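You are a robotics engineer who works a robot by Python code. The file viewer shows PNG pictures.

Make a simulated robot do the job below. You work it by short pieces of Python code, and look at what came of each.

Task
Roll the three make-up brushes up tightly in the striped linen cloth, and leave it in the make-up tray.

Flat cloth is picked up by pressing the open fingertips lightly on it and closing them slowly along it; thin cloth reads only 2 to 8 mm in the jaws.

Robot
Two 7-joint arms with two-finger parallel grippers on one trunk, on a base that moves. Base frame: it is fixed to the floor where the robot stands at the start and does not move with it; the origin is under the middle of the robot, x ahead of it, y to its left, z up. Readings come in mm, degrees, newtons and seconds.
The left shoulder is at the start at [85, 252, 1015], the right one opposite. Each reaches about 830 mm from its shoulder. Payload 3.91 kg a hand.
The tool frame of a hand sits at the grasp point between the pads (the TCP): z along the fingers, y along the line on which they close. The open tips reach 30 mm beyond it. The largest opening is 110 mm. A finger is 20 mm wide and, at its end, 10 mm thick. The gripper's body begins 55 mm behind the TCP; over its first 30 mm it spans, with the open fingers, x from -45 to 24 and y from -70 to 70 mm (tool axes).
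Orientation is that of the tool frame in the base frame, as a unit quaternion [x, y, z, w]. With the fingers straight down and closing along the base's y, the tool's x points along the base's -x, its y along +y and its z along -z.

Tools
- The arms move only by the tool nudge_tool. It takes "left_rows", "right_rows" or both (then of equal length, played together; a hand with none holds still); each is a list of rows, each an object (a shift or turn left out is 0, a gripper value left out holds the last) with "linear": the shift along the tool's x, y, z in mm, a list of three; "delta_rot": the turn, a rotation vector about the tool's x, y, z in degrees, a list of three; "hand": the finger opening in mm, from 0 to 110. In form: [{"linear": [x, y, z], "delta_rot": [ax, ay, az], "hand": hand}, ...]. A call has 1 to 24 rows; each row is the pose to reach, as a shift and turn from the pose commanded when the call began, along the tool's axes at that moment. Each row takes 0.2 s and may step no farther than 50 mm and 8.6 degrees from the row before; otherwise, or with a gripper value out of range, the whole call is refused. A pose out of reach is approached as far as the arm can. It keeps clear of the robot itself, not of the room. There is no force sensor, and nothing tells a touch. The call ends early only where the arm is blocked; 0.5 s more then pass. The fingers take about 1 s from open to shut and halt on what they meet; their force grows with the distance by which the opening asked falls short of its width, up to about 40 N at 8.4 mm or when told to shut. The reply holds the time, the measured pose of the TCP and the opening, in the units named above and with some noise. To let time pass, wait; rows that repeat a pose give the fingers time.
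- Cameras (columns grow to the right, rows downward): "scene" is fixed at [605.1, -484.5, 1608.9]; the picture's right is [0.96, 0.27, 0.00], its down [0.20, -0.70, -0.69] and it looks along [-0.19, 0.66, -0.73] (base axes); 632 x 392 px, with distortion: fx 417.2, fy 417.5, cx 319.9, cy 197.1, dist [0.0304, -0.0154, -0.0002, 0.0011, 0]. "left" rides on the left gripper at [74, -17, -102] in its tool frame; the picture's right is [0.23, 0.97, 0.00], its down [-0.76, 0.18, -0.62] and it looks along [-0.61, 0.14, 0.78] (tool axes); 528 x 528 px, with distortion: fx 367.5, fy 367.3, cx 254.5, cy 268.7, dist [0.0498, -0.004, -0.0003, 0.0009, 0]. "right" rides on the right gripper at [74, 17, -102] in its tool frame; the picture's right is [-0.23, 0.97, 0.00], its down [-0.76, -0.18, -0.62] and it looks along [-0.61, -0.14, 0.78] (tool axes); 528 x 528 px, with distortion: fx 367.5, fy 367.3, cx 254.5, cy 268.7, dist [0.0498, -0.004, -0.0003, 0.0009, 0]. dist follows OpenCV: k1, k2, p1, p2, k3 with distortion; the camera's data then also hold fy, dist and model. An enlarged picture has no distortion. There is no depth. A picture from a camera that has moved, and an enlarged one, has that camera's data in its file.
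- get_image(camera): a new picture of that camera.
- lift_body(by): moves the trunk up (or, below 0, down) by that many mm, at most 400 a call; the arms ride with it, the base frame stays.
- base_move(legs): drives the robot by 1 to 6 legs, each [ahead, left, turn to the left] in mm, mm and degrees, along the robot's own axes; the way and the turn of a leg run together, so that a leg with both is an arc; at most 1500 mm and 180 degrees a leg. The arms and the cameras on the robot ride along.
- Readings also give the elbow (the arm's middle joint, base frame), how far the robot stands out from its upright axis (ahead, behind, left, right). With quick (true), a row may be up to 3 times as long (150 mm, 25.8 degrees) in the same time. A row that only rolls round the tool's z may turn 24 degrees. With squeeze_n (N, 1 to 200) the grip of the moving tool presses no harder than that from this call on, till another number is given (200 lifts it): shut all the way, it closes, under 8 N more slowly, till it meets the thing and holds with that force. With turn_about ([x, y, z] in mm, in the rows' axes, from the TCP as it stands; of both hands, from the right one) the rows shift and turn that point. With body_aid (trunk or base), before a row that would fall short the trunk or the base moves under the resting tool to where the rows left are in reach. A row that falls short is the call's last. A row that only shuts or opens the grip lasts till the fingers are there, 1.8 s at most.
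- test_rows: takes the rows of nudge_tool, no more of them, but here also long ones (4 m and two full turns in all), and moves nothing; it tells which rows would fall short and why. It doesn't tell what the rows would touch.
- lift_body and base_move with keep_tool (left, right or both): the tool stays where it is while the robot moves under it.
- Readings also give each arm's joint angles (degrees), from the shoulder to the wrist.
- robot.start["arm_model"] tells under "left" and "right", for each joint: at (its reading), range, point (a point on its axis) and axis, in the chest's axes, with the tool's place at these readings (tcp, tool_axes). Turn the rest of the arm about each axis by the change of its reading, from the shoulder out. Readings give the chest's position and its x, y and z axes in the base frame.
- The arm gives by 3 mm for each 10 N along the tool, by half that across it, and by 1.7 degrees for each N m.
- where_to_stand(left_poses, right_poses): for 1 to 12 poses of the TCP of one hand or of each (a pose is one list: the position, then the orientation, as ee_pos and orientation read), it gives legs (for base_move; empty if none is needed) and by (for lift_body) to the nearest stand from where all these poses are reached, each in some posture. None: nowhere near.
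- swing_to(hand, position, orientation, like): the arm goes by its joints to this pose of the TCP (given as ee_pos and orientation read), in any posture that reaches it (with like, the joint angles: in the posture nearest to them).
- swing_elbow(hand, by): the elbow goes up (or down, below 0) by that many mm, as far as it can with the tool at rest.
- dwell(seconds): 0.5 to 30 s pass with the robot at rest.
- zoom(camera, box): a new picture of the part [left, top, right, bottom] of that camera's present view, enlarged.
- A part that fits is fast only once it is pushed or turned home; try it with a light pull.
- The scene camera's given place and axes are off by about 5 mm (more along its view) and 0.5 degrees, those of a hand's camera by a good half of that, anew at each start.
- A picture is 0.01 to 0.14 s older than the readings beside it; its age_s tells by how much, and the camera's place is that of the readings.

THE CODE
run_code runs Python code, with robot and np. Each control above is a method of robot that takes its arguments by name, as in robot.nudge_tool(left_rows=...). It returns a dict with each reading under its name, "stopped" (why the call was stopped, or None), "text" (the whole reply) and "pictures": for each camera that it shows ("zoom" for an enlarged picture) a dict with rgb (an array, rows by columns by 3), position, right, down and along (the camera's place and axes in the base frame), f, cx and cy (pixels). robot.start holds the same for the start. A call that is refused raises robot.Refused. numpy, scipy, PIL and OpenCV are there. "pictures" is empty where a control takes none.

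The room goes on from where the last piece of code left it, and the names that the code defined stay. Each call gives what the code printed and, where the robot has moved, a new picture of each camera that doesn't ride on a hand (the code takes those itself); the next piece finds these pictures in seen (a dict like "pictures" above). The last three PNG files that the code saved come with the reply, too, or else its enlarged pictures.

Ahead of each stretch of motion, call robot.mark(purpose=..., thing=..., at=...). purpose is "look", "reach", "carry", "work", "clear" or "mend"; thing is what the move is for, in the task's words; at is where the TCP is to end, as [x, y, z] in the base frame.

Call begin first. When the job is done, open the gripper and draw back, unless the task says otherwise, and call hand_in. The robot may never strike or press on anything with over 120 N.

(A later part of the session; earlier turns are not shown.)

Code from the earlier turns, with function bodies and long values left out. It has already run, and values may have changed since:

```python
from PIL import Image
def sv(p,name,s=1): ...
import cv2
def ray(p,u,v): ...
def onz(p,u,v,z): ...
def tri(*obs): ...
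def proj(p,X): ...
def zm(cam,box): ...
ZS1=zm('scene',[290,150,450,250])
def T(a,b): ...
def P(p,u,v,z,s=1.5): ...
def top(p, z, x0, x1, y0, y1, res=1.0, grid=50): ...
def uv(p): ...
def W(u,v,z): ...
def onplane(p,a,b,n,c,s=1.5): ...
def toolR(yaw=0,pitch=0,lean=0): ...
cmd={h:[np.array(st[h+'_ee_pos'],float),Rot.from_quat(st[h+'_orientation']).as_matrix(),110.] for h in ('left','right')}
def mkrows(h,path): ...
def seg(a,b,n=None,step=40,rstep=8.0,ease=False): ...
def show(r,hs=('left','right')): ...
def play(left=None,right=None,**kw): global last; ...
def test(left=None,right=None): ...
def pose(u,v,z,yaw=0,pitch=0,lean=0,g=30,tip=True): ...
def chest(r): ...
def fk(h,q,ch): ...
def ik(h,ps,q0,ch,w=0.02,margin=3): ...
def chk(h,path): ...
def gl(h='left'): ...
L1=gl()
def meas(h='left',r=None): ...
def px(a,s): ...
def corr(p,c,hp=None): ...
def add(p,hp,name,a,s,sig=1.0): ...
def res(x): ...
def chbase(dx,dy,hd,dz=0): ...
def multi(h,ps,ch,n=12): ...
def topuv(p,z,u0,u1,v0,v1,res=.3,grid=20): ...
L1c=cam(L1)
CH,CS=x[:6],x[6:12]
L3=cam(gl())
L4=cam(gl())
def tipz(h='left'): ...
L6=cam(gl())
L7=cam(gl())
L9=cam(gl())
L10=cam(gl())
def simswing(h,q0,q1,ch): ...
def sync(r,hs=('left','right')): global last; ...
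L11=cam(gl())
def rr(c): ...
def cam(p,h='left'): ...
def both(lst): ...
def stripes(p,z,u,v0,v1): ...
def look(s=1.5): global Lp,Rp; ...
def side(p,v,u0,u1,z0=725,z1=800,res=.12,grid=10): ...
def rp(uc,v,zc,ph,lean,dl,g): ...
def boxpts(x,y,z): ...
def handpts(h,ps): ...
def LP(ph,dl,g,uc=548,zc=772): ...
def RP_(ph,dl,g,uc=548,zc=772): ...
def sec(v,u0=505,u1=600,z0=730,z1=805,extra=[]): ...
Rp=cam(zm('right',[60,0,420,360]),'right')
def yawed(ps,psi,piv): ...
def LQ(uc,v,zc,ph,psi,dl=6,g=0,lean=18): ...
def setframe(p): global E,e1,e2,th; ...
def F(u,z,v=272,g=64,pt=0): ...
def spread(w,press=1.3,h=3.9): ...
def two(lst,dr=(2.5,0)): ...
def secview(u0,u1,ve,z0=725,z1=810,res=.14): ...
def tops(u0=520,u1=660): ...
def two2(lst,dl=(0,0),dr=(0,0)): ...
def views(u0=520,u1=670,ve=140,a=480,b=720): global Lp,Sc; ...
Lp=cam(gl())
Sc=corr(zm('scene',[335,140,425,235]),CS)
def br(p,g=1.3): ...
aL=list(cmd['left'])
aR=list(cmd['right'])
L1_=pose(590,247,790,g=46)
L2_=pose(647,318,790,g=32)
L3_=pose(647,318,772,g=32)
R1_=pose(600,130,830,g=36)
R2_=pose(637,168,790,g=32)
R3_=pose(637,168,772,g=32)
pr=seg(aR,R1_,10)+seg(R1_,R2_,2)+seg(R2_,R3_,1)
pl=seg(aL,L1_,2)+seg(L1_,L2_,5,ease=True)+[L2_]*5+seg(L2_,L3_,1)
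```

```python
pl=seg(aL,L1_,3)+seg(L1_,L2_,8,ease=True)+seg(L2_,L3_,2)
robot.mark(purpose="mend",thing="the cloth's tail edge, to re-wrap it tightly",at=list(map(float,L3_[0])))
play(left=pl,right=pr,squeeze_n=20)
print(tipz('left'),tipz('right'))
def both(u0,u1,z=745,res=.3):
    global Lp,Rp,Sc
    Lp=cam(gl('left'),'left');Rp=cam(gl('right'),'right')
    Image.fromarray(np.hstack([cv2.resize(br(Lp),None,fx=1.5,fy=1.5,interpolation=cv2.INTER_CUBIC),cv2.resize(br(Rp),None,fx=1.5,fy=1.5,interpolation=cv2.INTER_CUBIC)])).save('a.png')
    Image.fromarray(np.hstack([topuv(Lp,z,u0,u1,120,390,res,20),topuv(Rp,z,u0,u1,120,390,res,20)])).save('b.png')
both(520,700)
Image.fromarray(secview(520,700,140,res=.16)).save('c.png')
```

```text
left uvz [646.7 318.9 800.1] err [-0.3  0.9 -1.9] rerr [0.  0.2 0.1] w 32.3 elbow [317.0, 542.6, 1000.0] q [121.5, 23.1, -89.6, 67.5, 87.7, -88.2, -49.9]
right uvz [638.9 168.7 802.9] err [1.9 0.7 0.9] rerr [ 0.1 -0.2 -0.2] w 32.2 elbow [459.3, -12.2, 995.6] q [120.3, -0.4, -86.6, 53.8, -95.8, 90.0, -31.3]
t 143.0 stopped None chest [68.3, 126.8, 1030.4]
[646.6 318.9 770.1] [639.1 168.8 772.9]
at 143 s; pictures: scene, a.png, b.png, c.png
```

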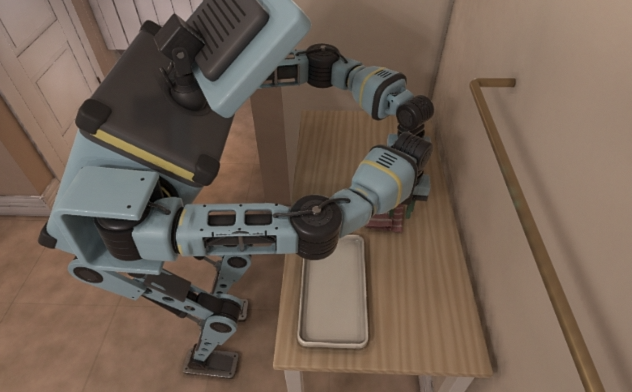

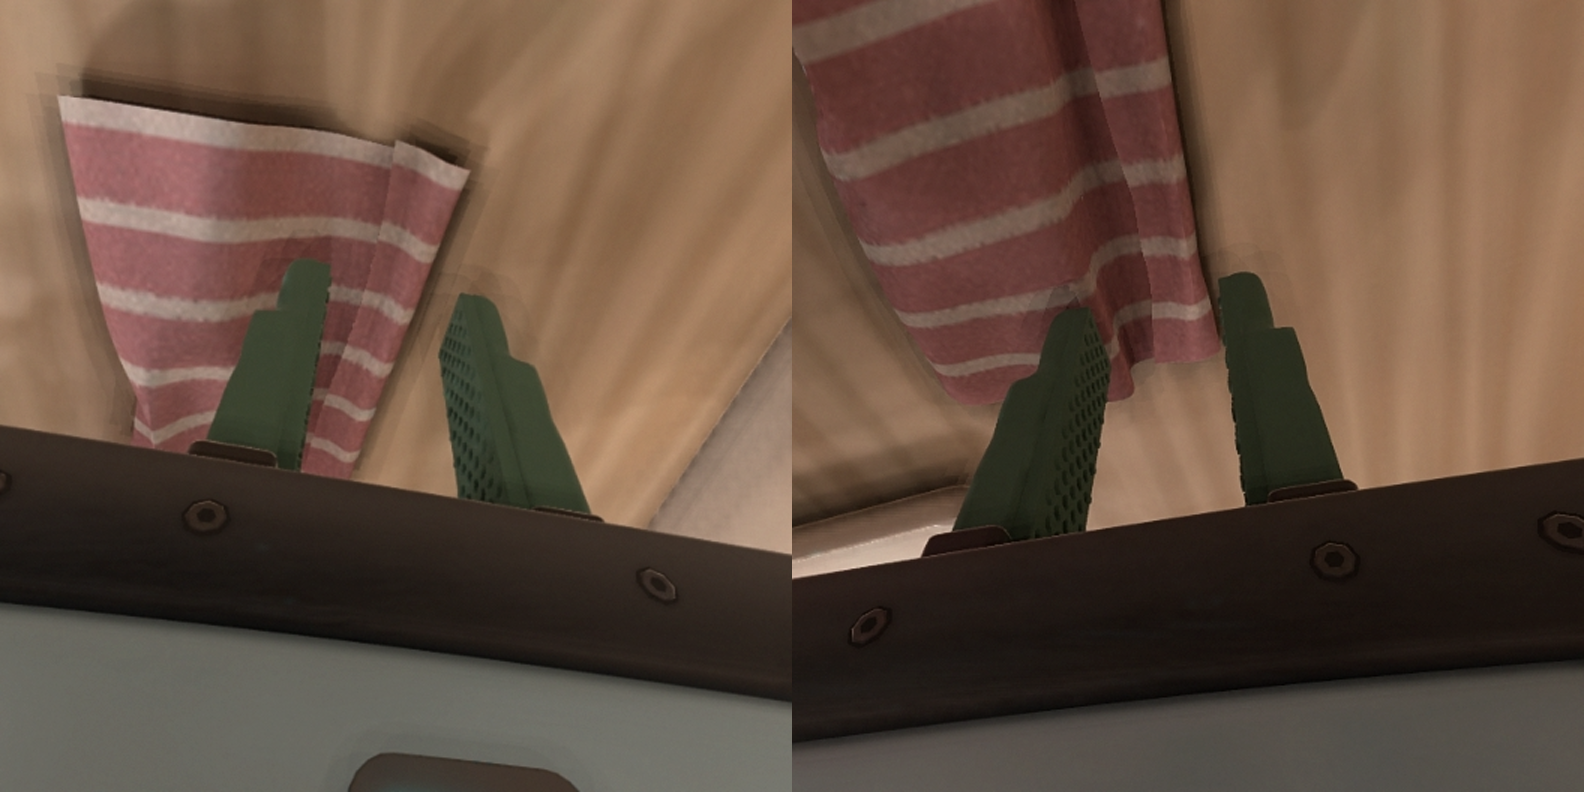

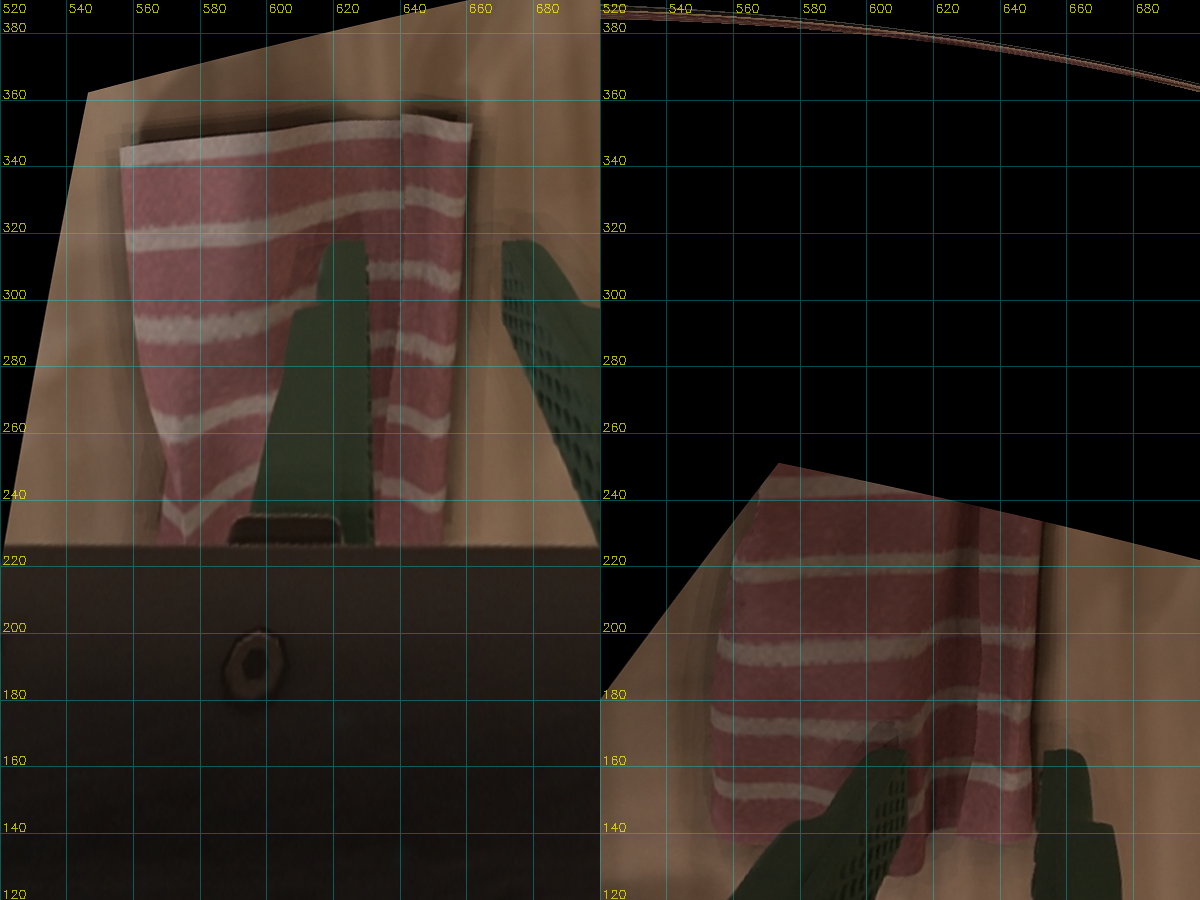

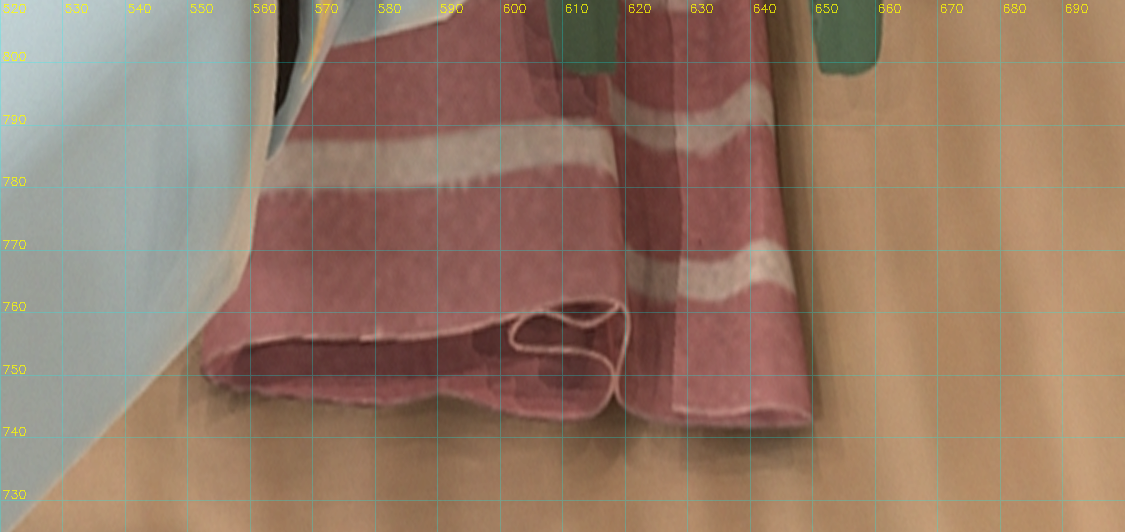

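```python
robot.mark(purpose="mend",thing="the cloth's tail edge: pinch it",at=list(map(float,pose(650,318,740)[0])))
uL,uR=650,643.5
play(left=[pose(uL,318,758,g=28),pose(uL,318,747,g=27)],right=[pose(uR,168,758,g=25),pose(uR,168,747,g=23)],squeeze_n=20)
eL=tipz('left')-np.array([uL,318,747]); eR=tipz('right')-np.array([uR,168,747]); print(eL,eR)
zL=739.6-eL[2]; zR=740.0-eR[2]; uL2=650-eL[0]; uR2=644.5-eR[0]
gs=[27,27,23,19,15,11,7,3,0,0]; gr=[23,23,20,17,14,10,6,3,0,0]
play(left=[pose(uL2,318,zL+(2 if i==0 else 0),g=g) for i,g in enumerate(gs)],right=[pose(uR2,168,zR+(2 if i==0 else 0),g=g) for i,g in enumerate(gr)],squeeze_n=20)
print(tipz('left'),tipz('right'))
both(520,700)
Image.fromarray(secview(520,700,140,res=.16)).save('c.png')
```

```text
left uvz [649.7 319.9 775.9] err [-0.3  1.9 -1.1] rerr [-0.1  0.1  0.1] w 27.3 elbow [319.4, 542.1, 993.3] q [120.9, 22.4, -92.1, 65.8, 88.1, -85.3, -50.8]
right uvz [643.3 168.6 776.9] err [-0.2  0.6 -0.1] rerr [-0.1  0.2 -0.1] w 22.7 elbow [454.5, -5.6, 980.1] q [118.6, -2.0, -87.4, 49.4, -96.5, 88.3, -33.9]
t 143.9 stopped None chest [69.6, 125.3, 1026.9]
[-0.4  1.8 -1.1] [-0.4  0.6 -0.1]
left uvz [649.  319.4 771.4] err [-1.4  1.4  0.7] rerr [-0.1  0.2  0.1] w 4.5 elbow [317.9, 538.5, 991.6] q [120.3, 22.3, -92.0, 65.6, 87.8, -85.0, -50.9]
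right uvz [645.  168.8 771.4] err [0.2 0.8 1.3] rerr [ 0.1 -0.2  0.1] w 2.1 elbow [451.9, -1.3, 978.7] q [118.1, -2.1, -87.6, 49.2, -96.9, 87.4, -34.3]
t 152.5 stopped None chest [69.2, 125.3, 1027.0]
[648.9 319.3 741.4] [645.1 168.8 741.4]
at 153 s; pictures: scene, a.png, b.png, c.png
```

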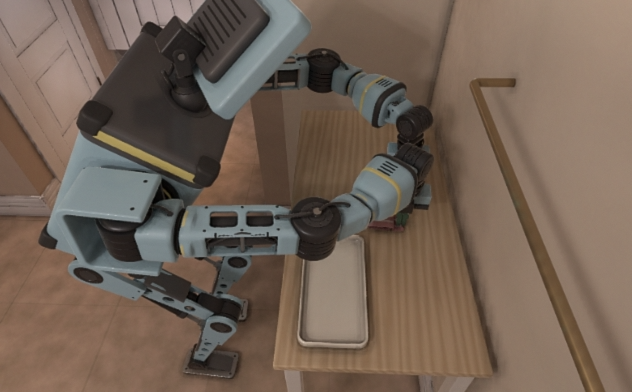

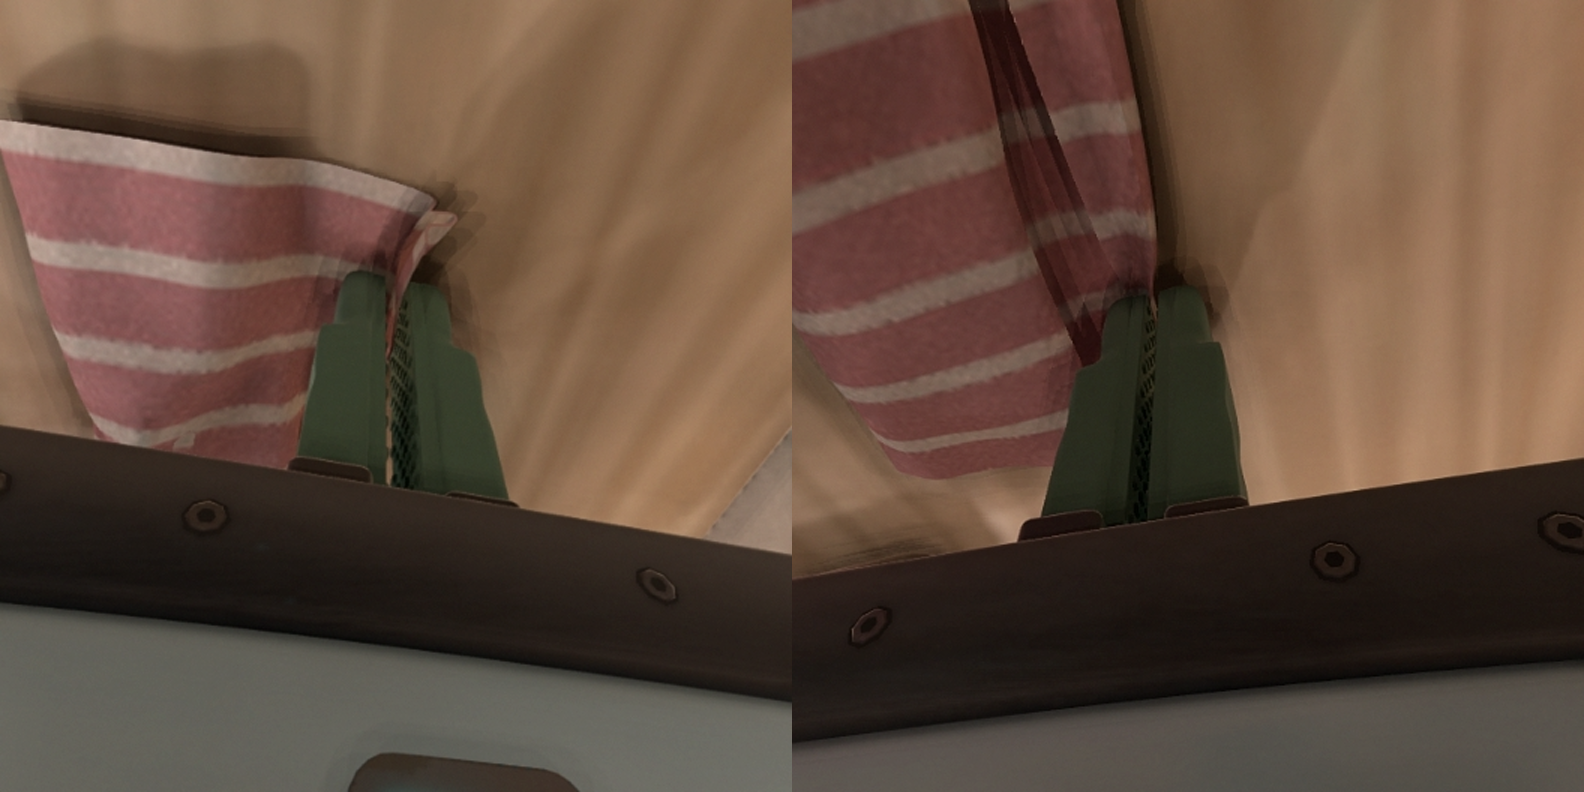

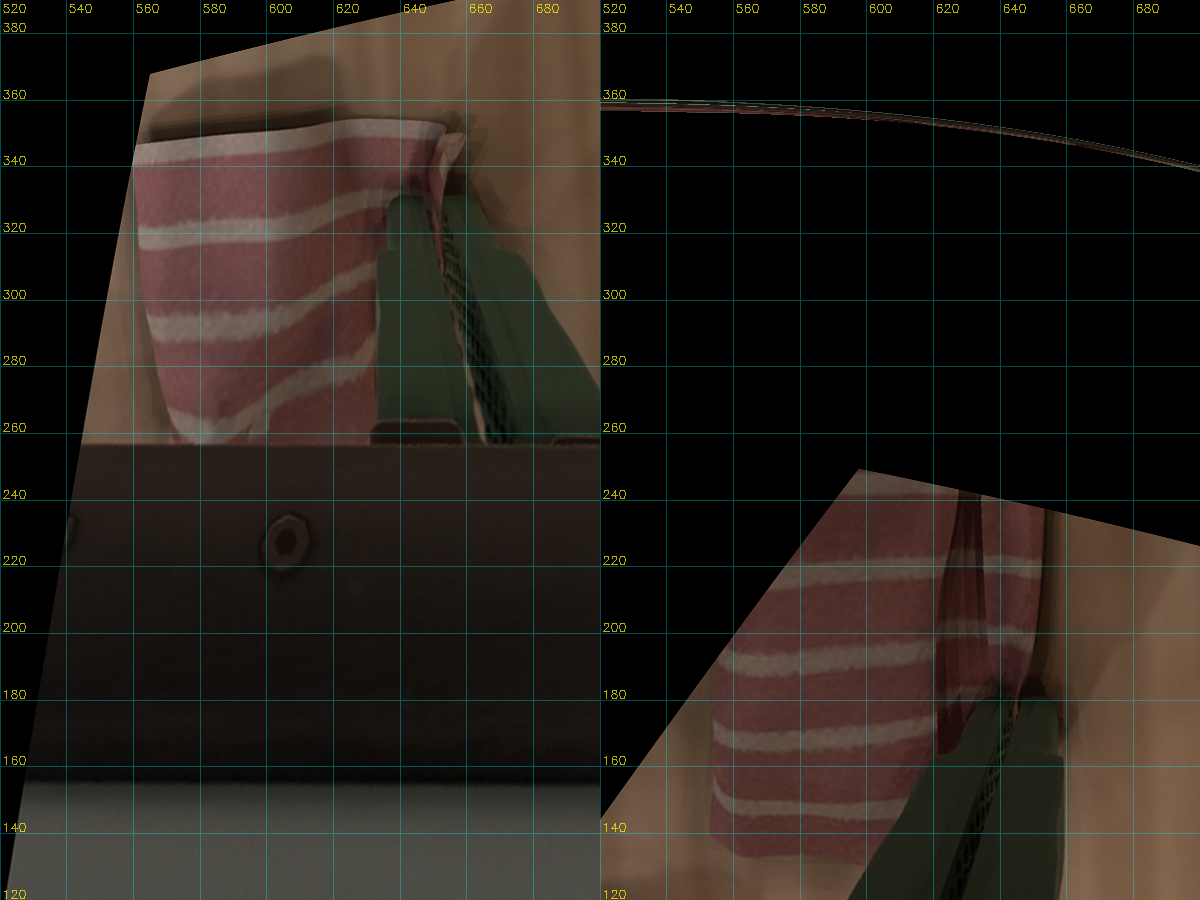

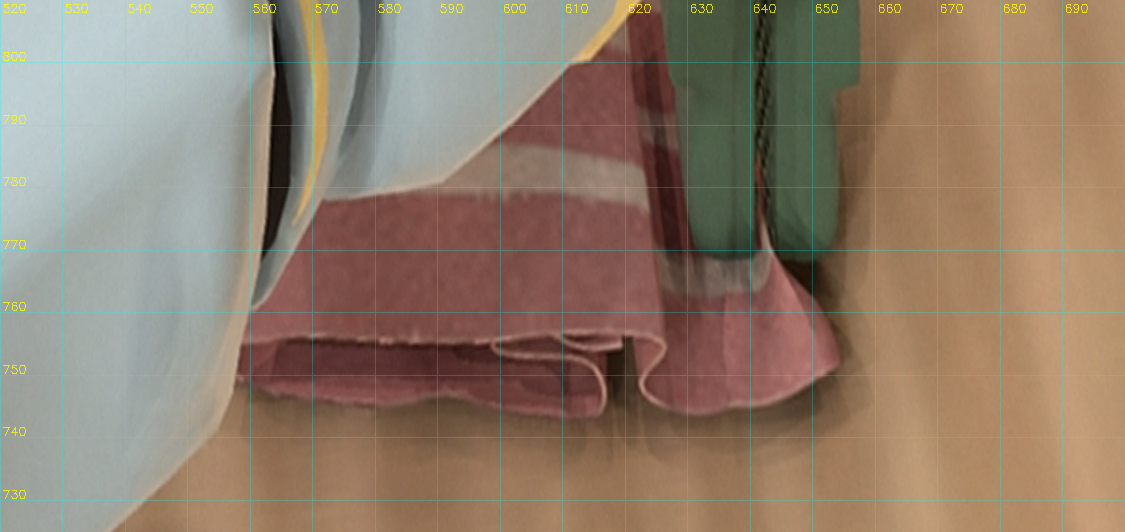

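```python
VL,VR=318,168
lst=[(648,746,0,0),(647,758,0,0),(643,775,0,0),(635,792,0,0),(622,809,0,0),(605,823,0,0),(587,833,0,0),(572,838,0,0)]
robot.mark(purpose="mend",thing="the cloth's tail: peel it back",at=list(map(float,pose(572,318,838)[0])))
play(**two2(lst,dl=(2,0),dr=(-2,0)),squeeze_n=20)
print(tipz('left'),tipz('right'))
both(520,700)
Image.fromarray(secview(520,700,140,z1=850,res=.16)).save('c.png')
```

```text
left uvz [571.8 319.7 866.2] err [-2.2  1.7 -1.8] rerr [-0.1  0.2  0.1] w 4.3 elbow [281.4, 591.3, 1038.4] q [127.9, 33.4, -88.3, 90.7, 92.9, -93.6, -36.9]
right uvz [570.  168.8 867.2] err [ 0.   0.8 -0.8] rerr [ 0.2 -0.  -0. ] w 2.0 elbow [471.3, -48.4, 1024.6] q [125.1, 6.4, -83.8, 76.0, -91.2, 96.2, -16.0]
t 154.6 stopped None chest [69.6, 126.4, 1031.1]
[571.7 319.7 836.2] [570.  168.9 837.2]
at 155 s; pictures: scene, a.png, b.png, c.png
```

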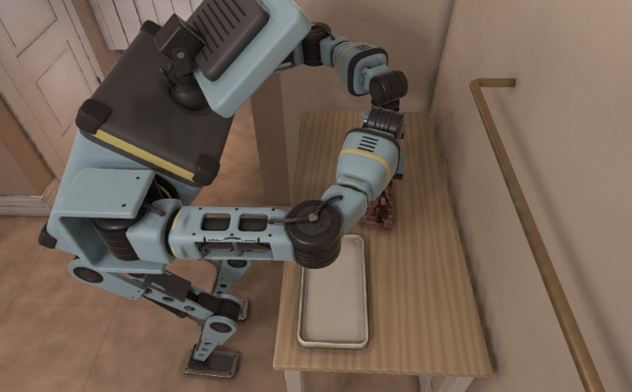

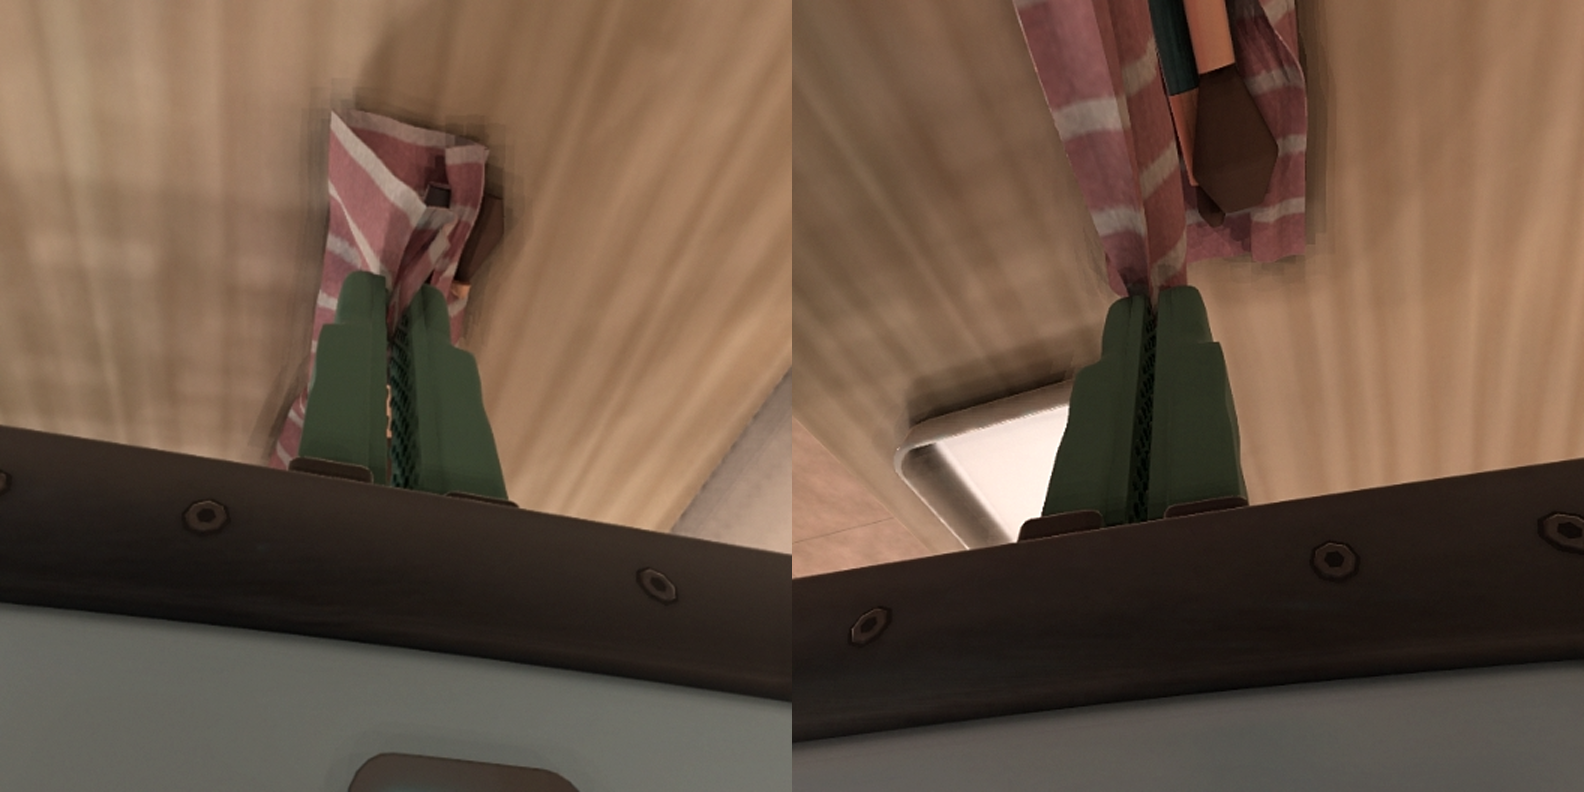

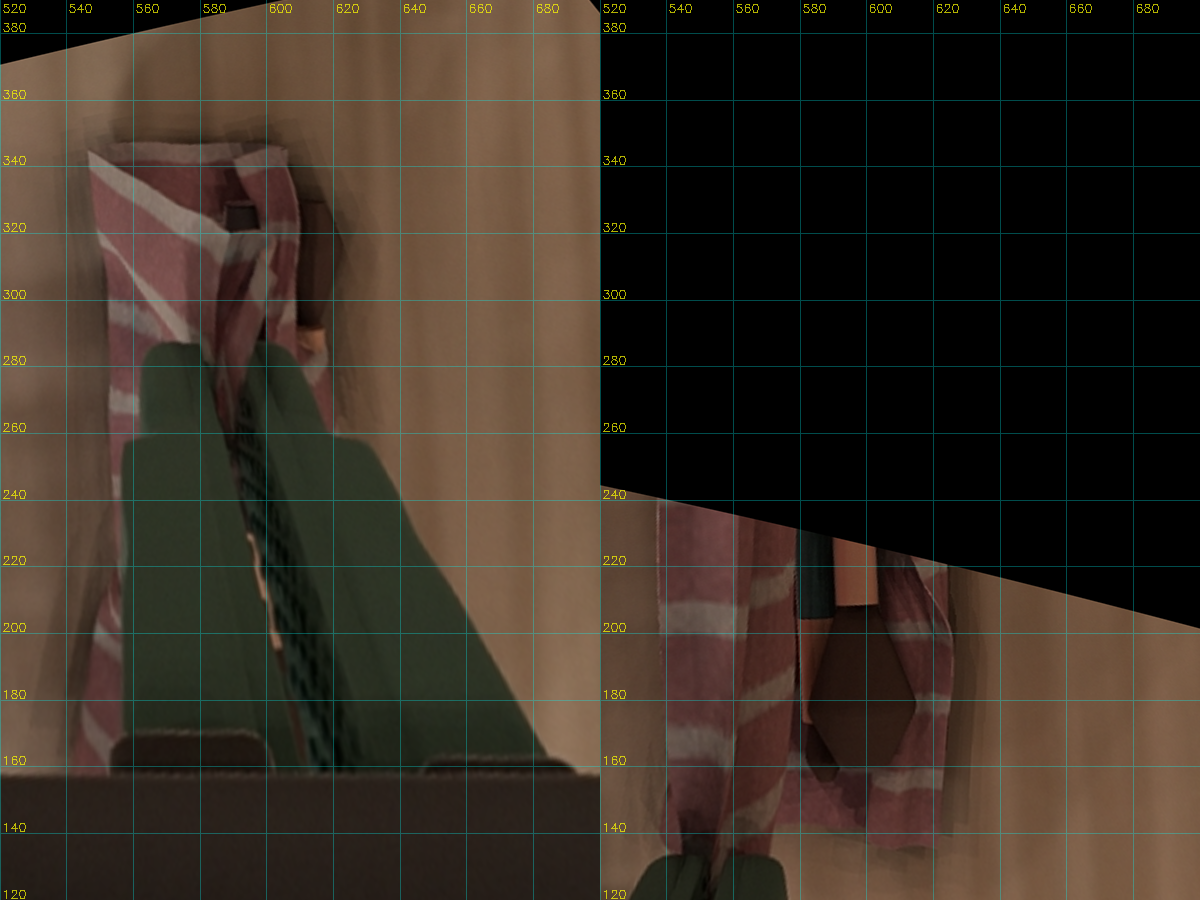

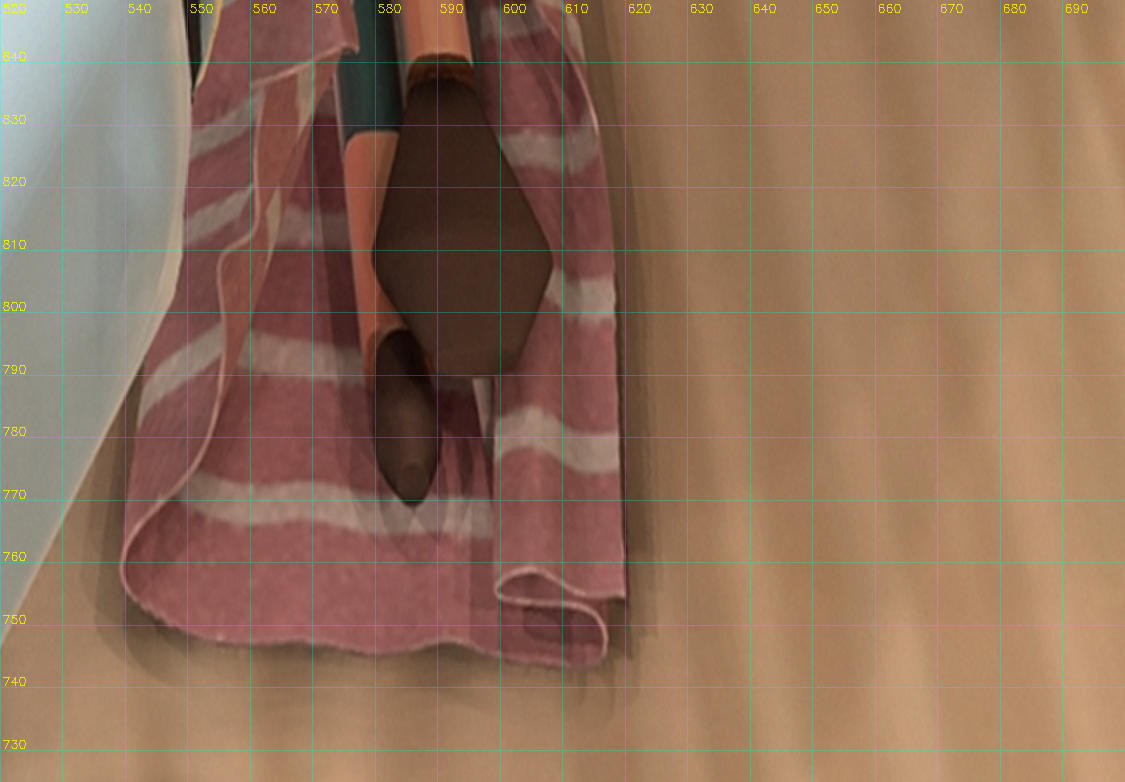

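```python
def zs(camn,box,name,g=1.5,w=1000):
    p=zm(camn,box); im=Image.fromarray(br(p,g)); im=im.resize((w,int(w*im.height/im.width)),Image.LANCZOS); im.save(name); return p
zs('left',[200,55,360,235],'a.png')
zs('right',[150,0,370,220],'b.png')
zs('scene',[355,170,415,235],'c.png');
```

```text
at 155 s; pictures: a.png, b.png, c.png
```

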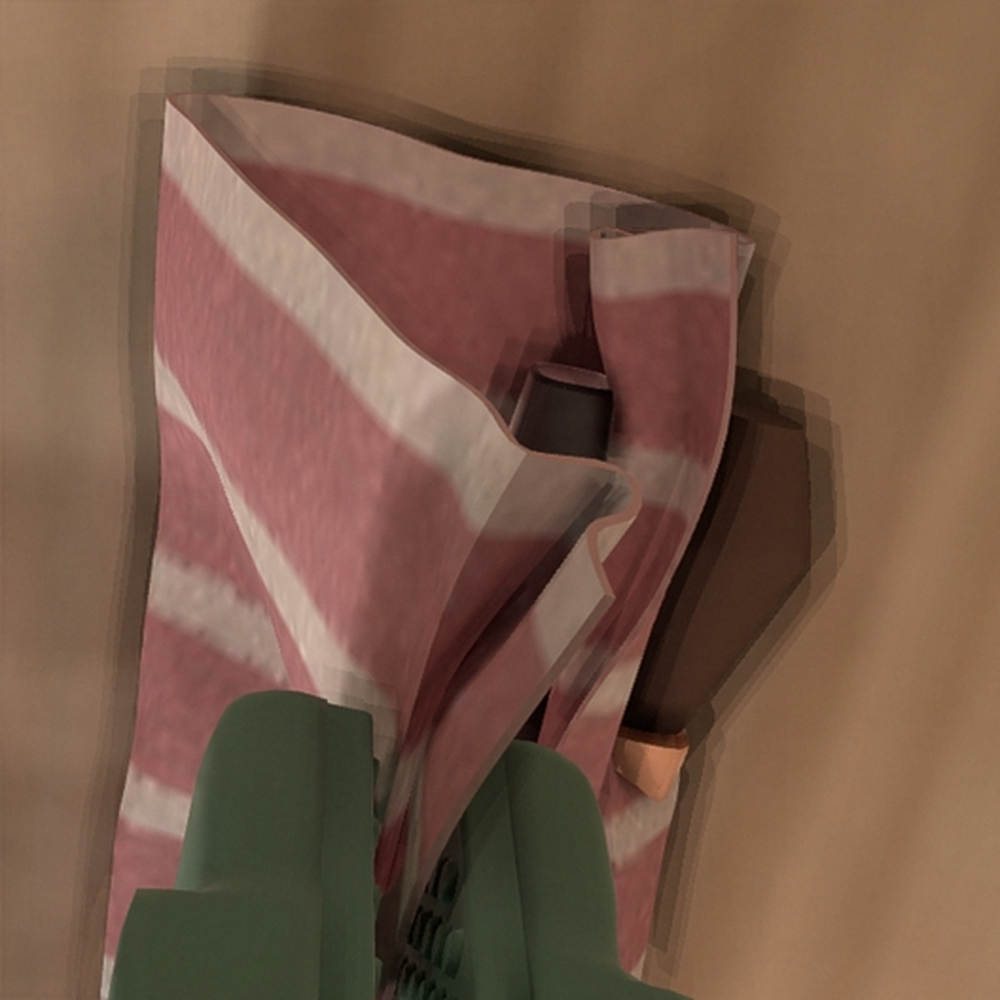

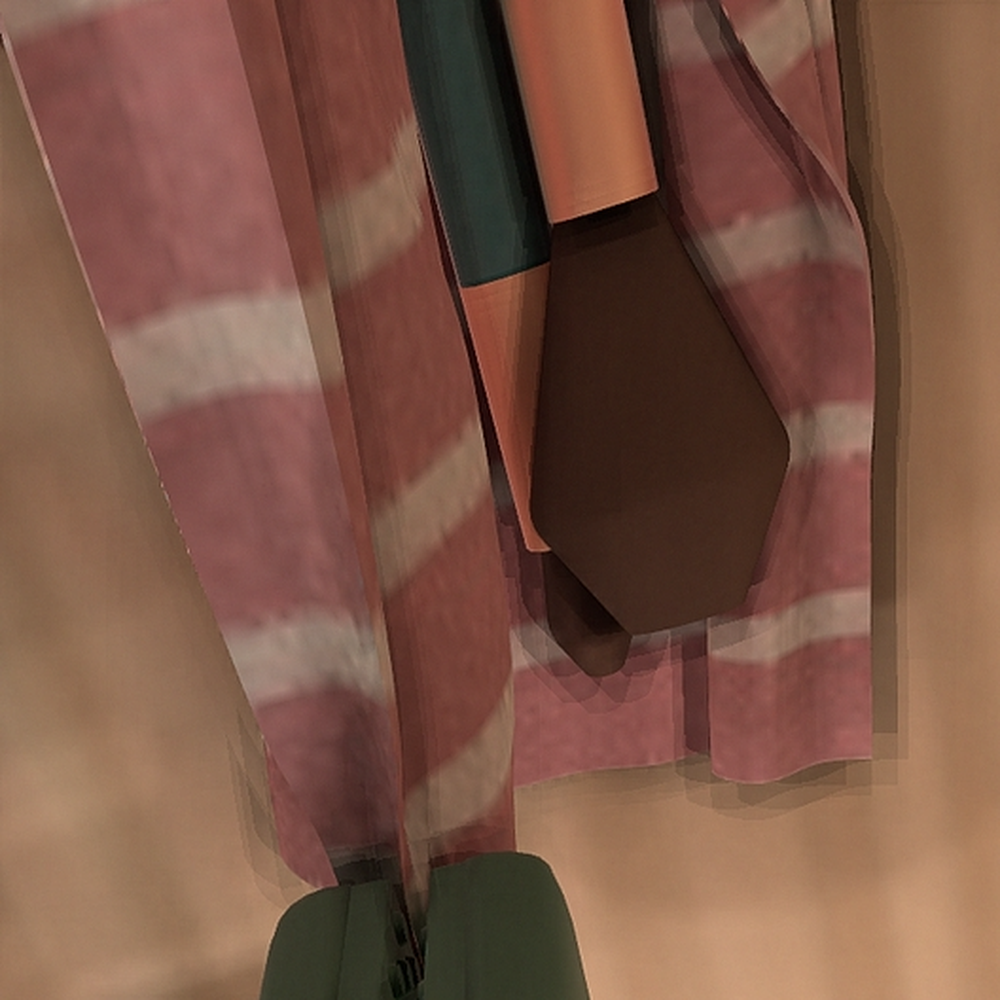

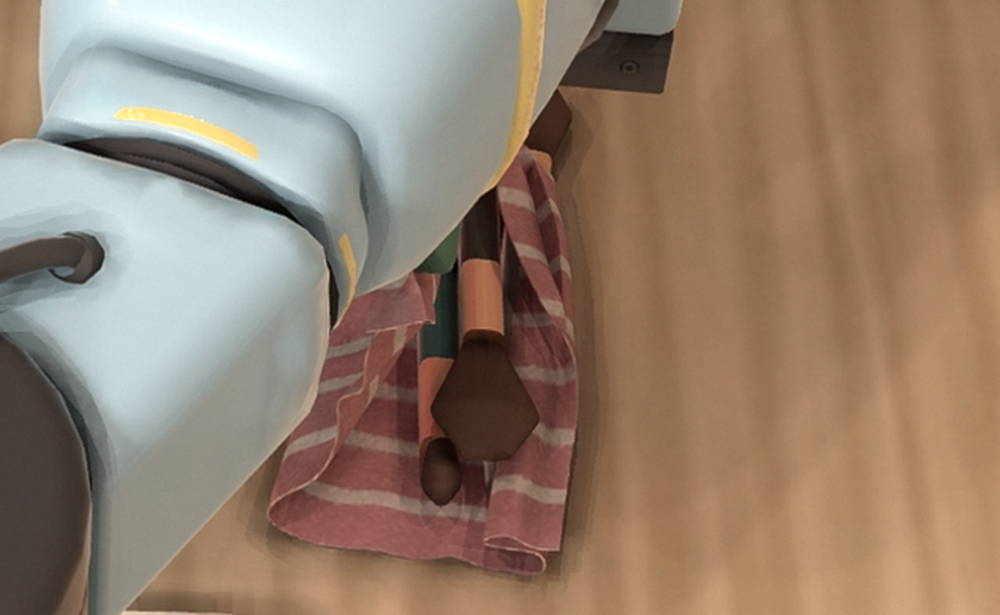

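```python
lst=[(553,840,0,0),(528,837,0,0),(500,826,0,0),(472,808,0,0),(447,788,0,0),(425,772,0,0),(408,762,0,0),(400,758,0,0)]
robot.mark(purpose="mend",thing="the cloth's tail: lay it out flat",at=list(map(float,pose(406,318,742)[0])))
d=two2(lst,dl=(1,0),dr=(-1,0))
test(**d)
play(**d,squeeze_n=20)
print(tipz('left'),tipz('right'))
both(370,660,res=.4)
zs('scene',[300,150,430,240],'c.png',1.3,1300);
```

```text
every row is in reach
left uvz [399.6 319.1 784.9] err [-1.4  1.1 -3.1] rerr [-0.1 -0.1 -0. ] w 4.3 elbow [215.3, 653.1, 997.4] q [121.0, 48.2, -93.9, 130.8, 83.5, -86.6, -11.5]
right uvz [399.5 168.4 788.7] err [0.5 0.4 0.7] rerr [ 0.1 -0.1  0.1] w 2.0 elbow [470.3, -69.3, 975.2] q [117.8, 9.4, -90.3, 110.9, -97.1, 91.1, 15.8]
t 157.1 stopped None chest [69.2, 126.1, 1028.9]
[399.7 319.  754.9] [399.5 168.4 758.7]
at 157 s; pictures: scene, a.png, b.png, c.png
```

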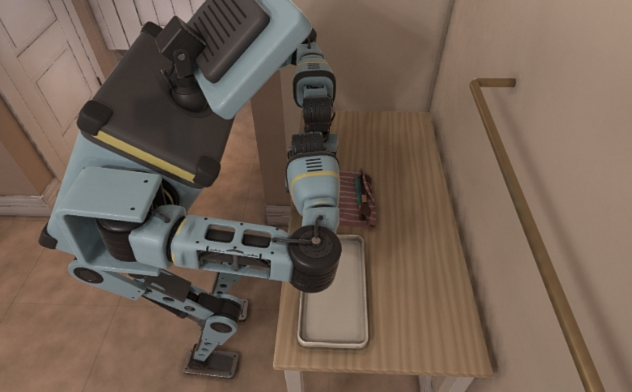

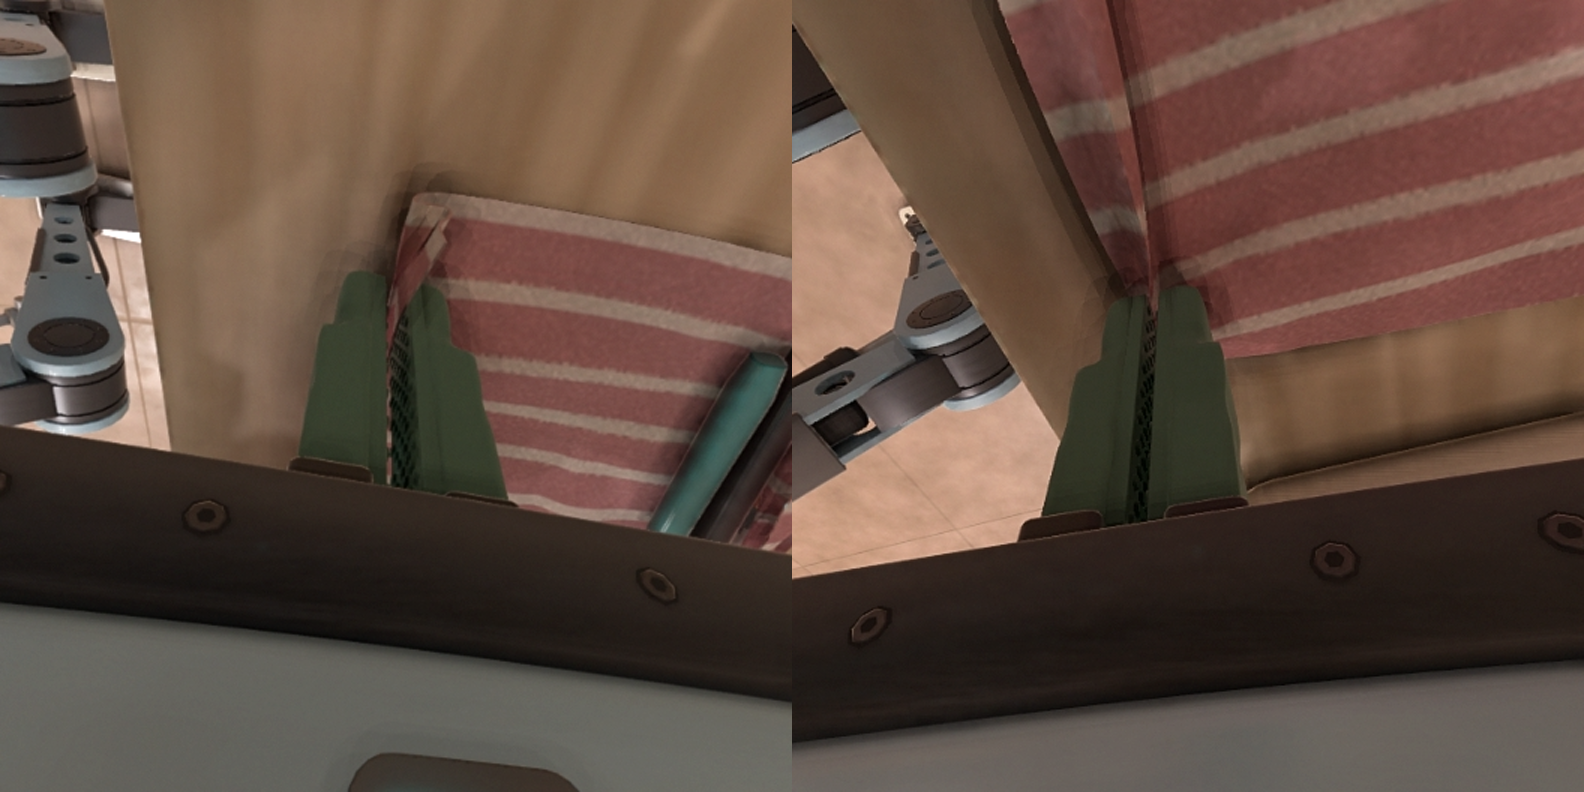

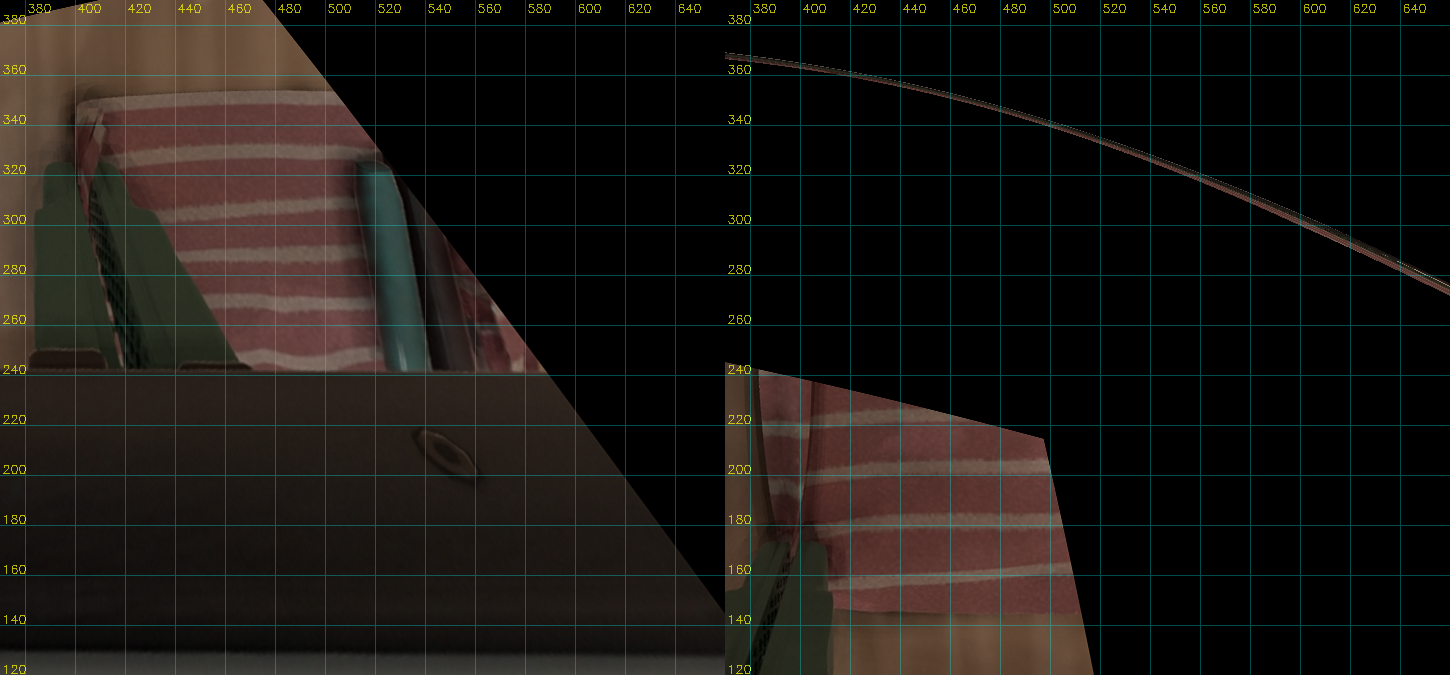

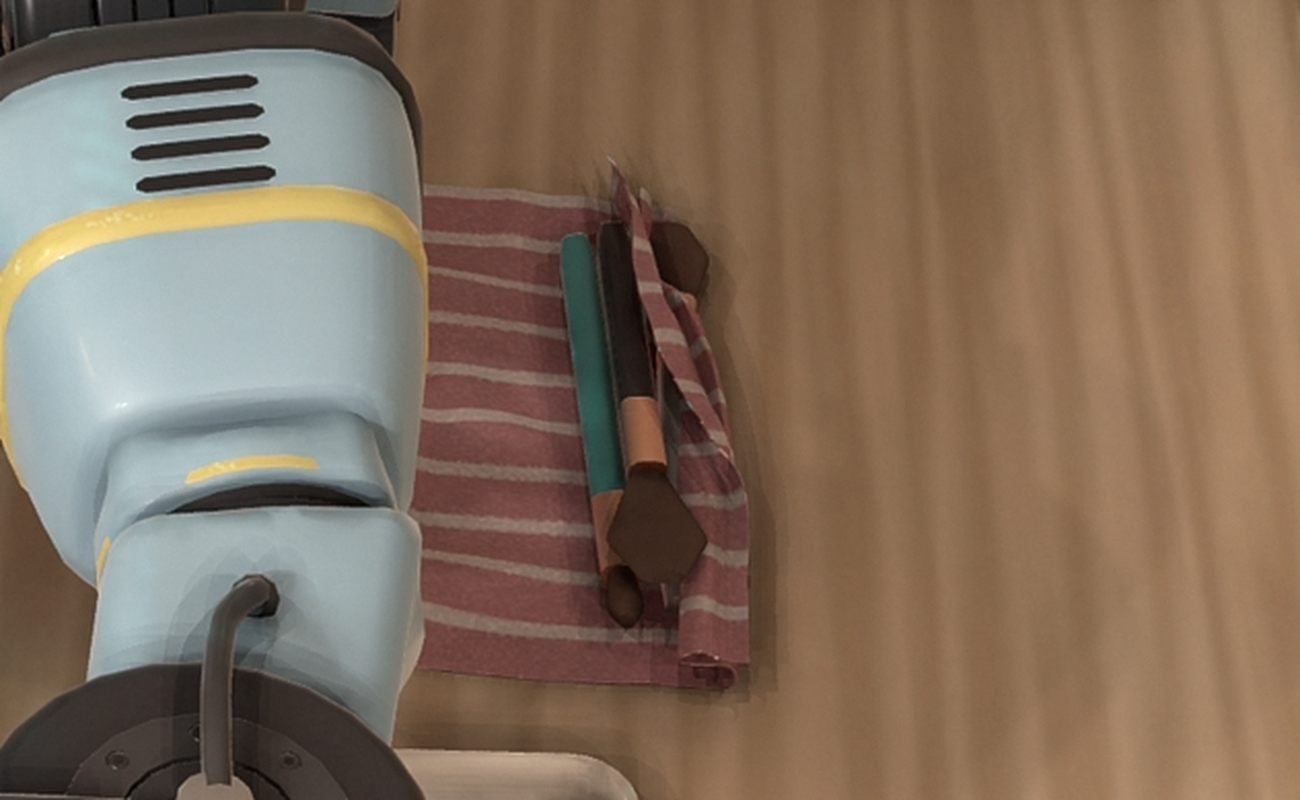

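```python
zs('scene',[350,162,380,194],'a.png',1.5,900)
zs('scene',[350,190,380,222],'b.png',1.5,900)
Sc=corr(zm('scene',[320,155,430,240]),CS)
Image.fromarray(np.hstack([topuv(Sc,741,480,620,120,400,.3,20),topuv(Sc,755,480,620,120,400,.3,20)])).save('c.png')
```

```text
at 157 s; pictures: a.png, b.png, c.png
```

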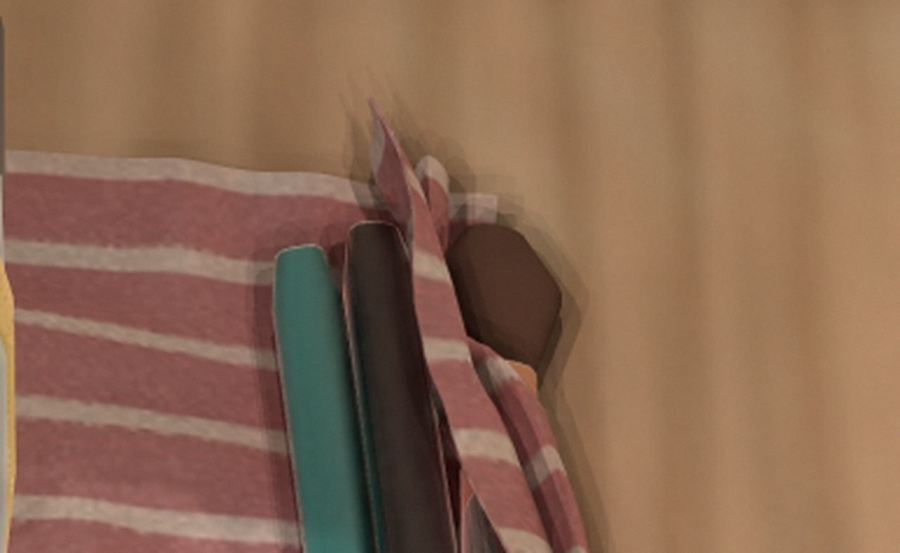

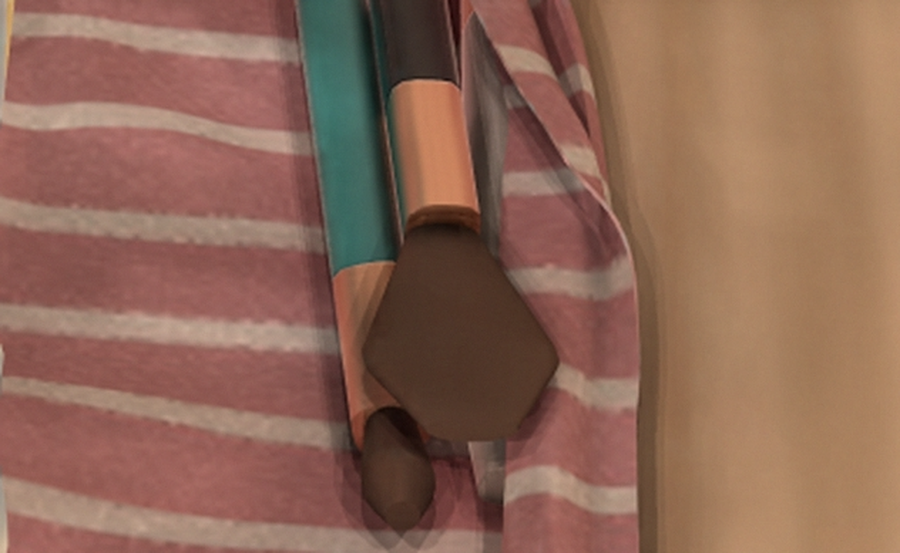

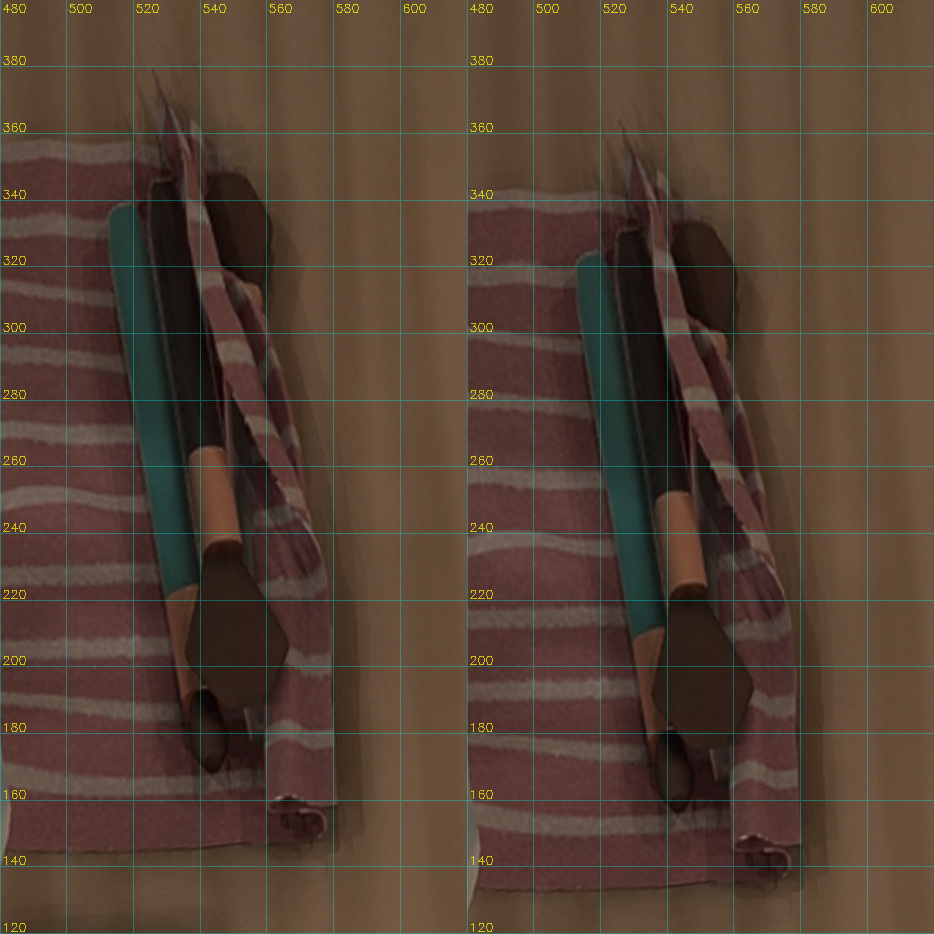

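```python
lst=[(400,751,0,0),(399.5,744,0,5),(395,741.6,0,14),(390,741.4,0,24),(383,741.4,0,30),(376,742.5,0,30),(374,750,0,30),(385,775,0,30),(410,800,0,30)]
robot.mark(purpose="mend",thing="the cloth's tail edge: wipe it flat and let go",at=list(map(float,pose(410,318,800)[0])))
d=two2(lst,dl=(1,2),dr=(0,-.5))
test(**d)
play(**d,squeeze_n=20)
print(tipz('left'),tipz('right'))
both(350,600,res=.35)
zs('scene',[300,150,430,240],'c.png',1.3,1300);
```

```text
every row is in reach
left uvz [406.2 319.6 830.2] err [-4.8  1.6 -1.8] rerr [ 0.1 -0.1 -0. ] w 30.3 elbow [218.6, 648.6, 1018.6] q [126.3, 48.1, -90.3, 129.8, 91.2, -90.0, -12.6]
right uvz [408.4 170.4 829.4] err [-1.6  2.4 -0.1] rerr [-0.1  0.1 -0. ] w 30.1 elbow [469.3, -69.0, 995.5] q [121.3, 9.4, -85.8, 109.8, -92.2, 94.7, 14.6]
t 159.7 stopped None chest [69.5, 126.6, 1026.3]
[406.2 319.7 800.2] [408.3 170.4 799.4]
at 160 s; pictures: scene, a.png, b.png, c.png
```

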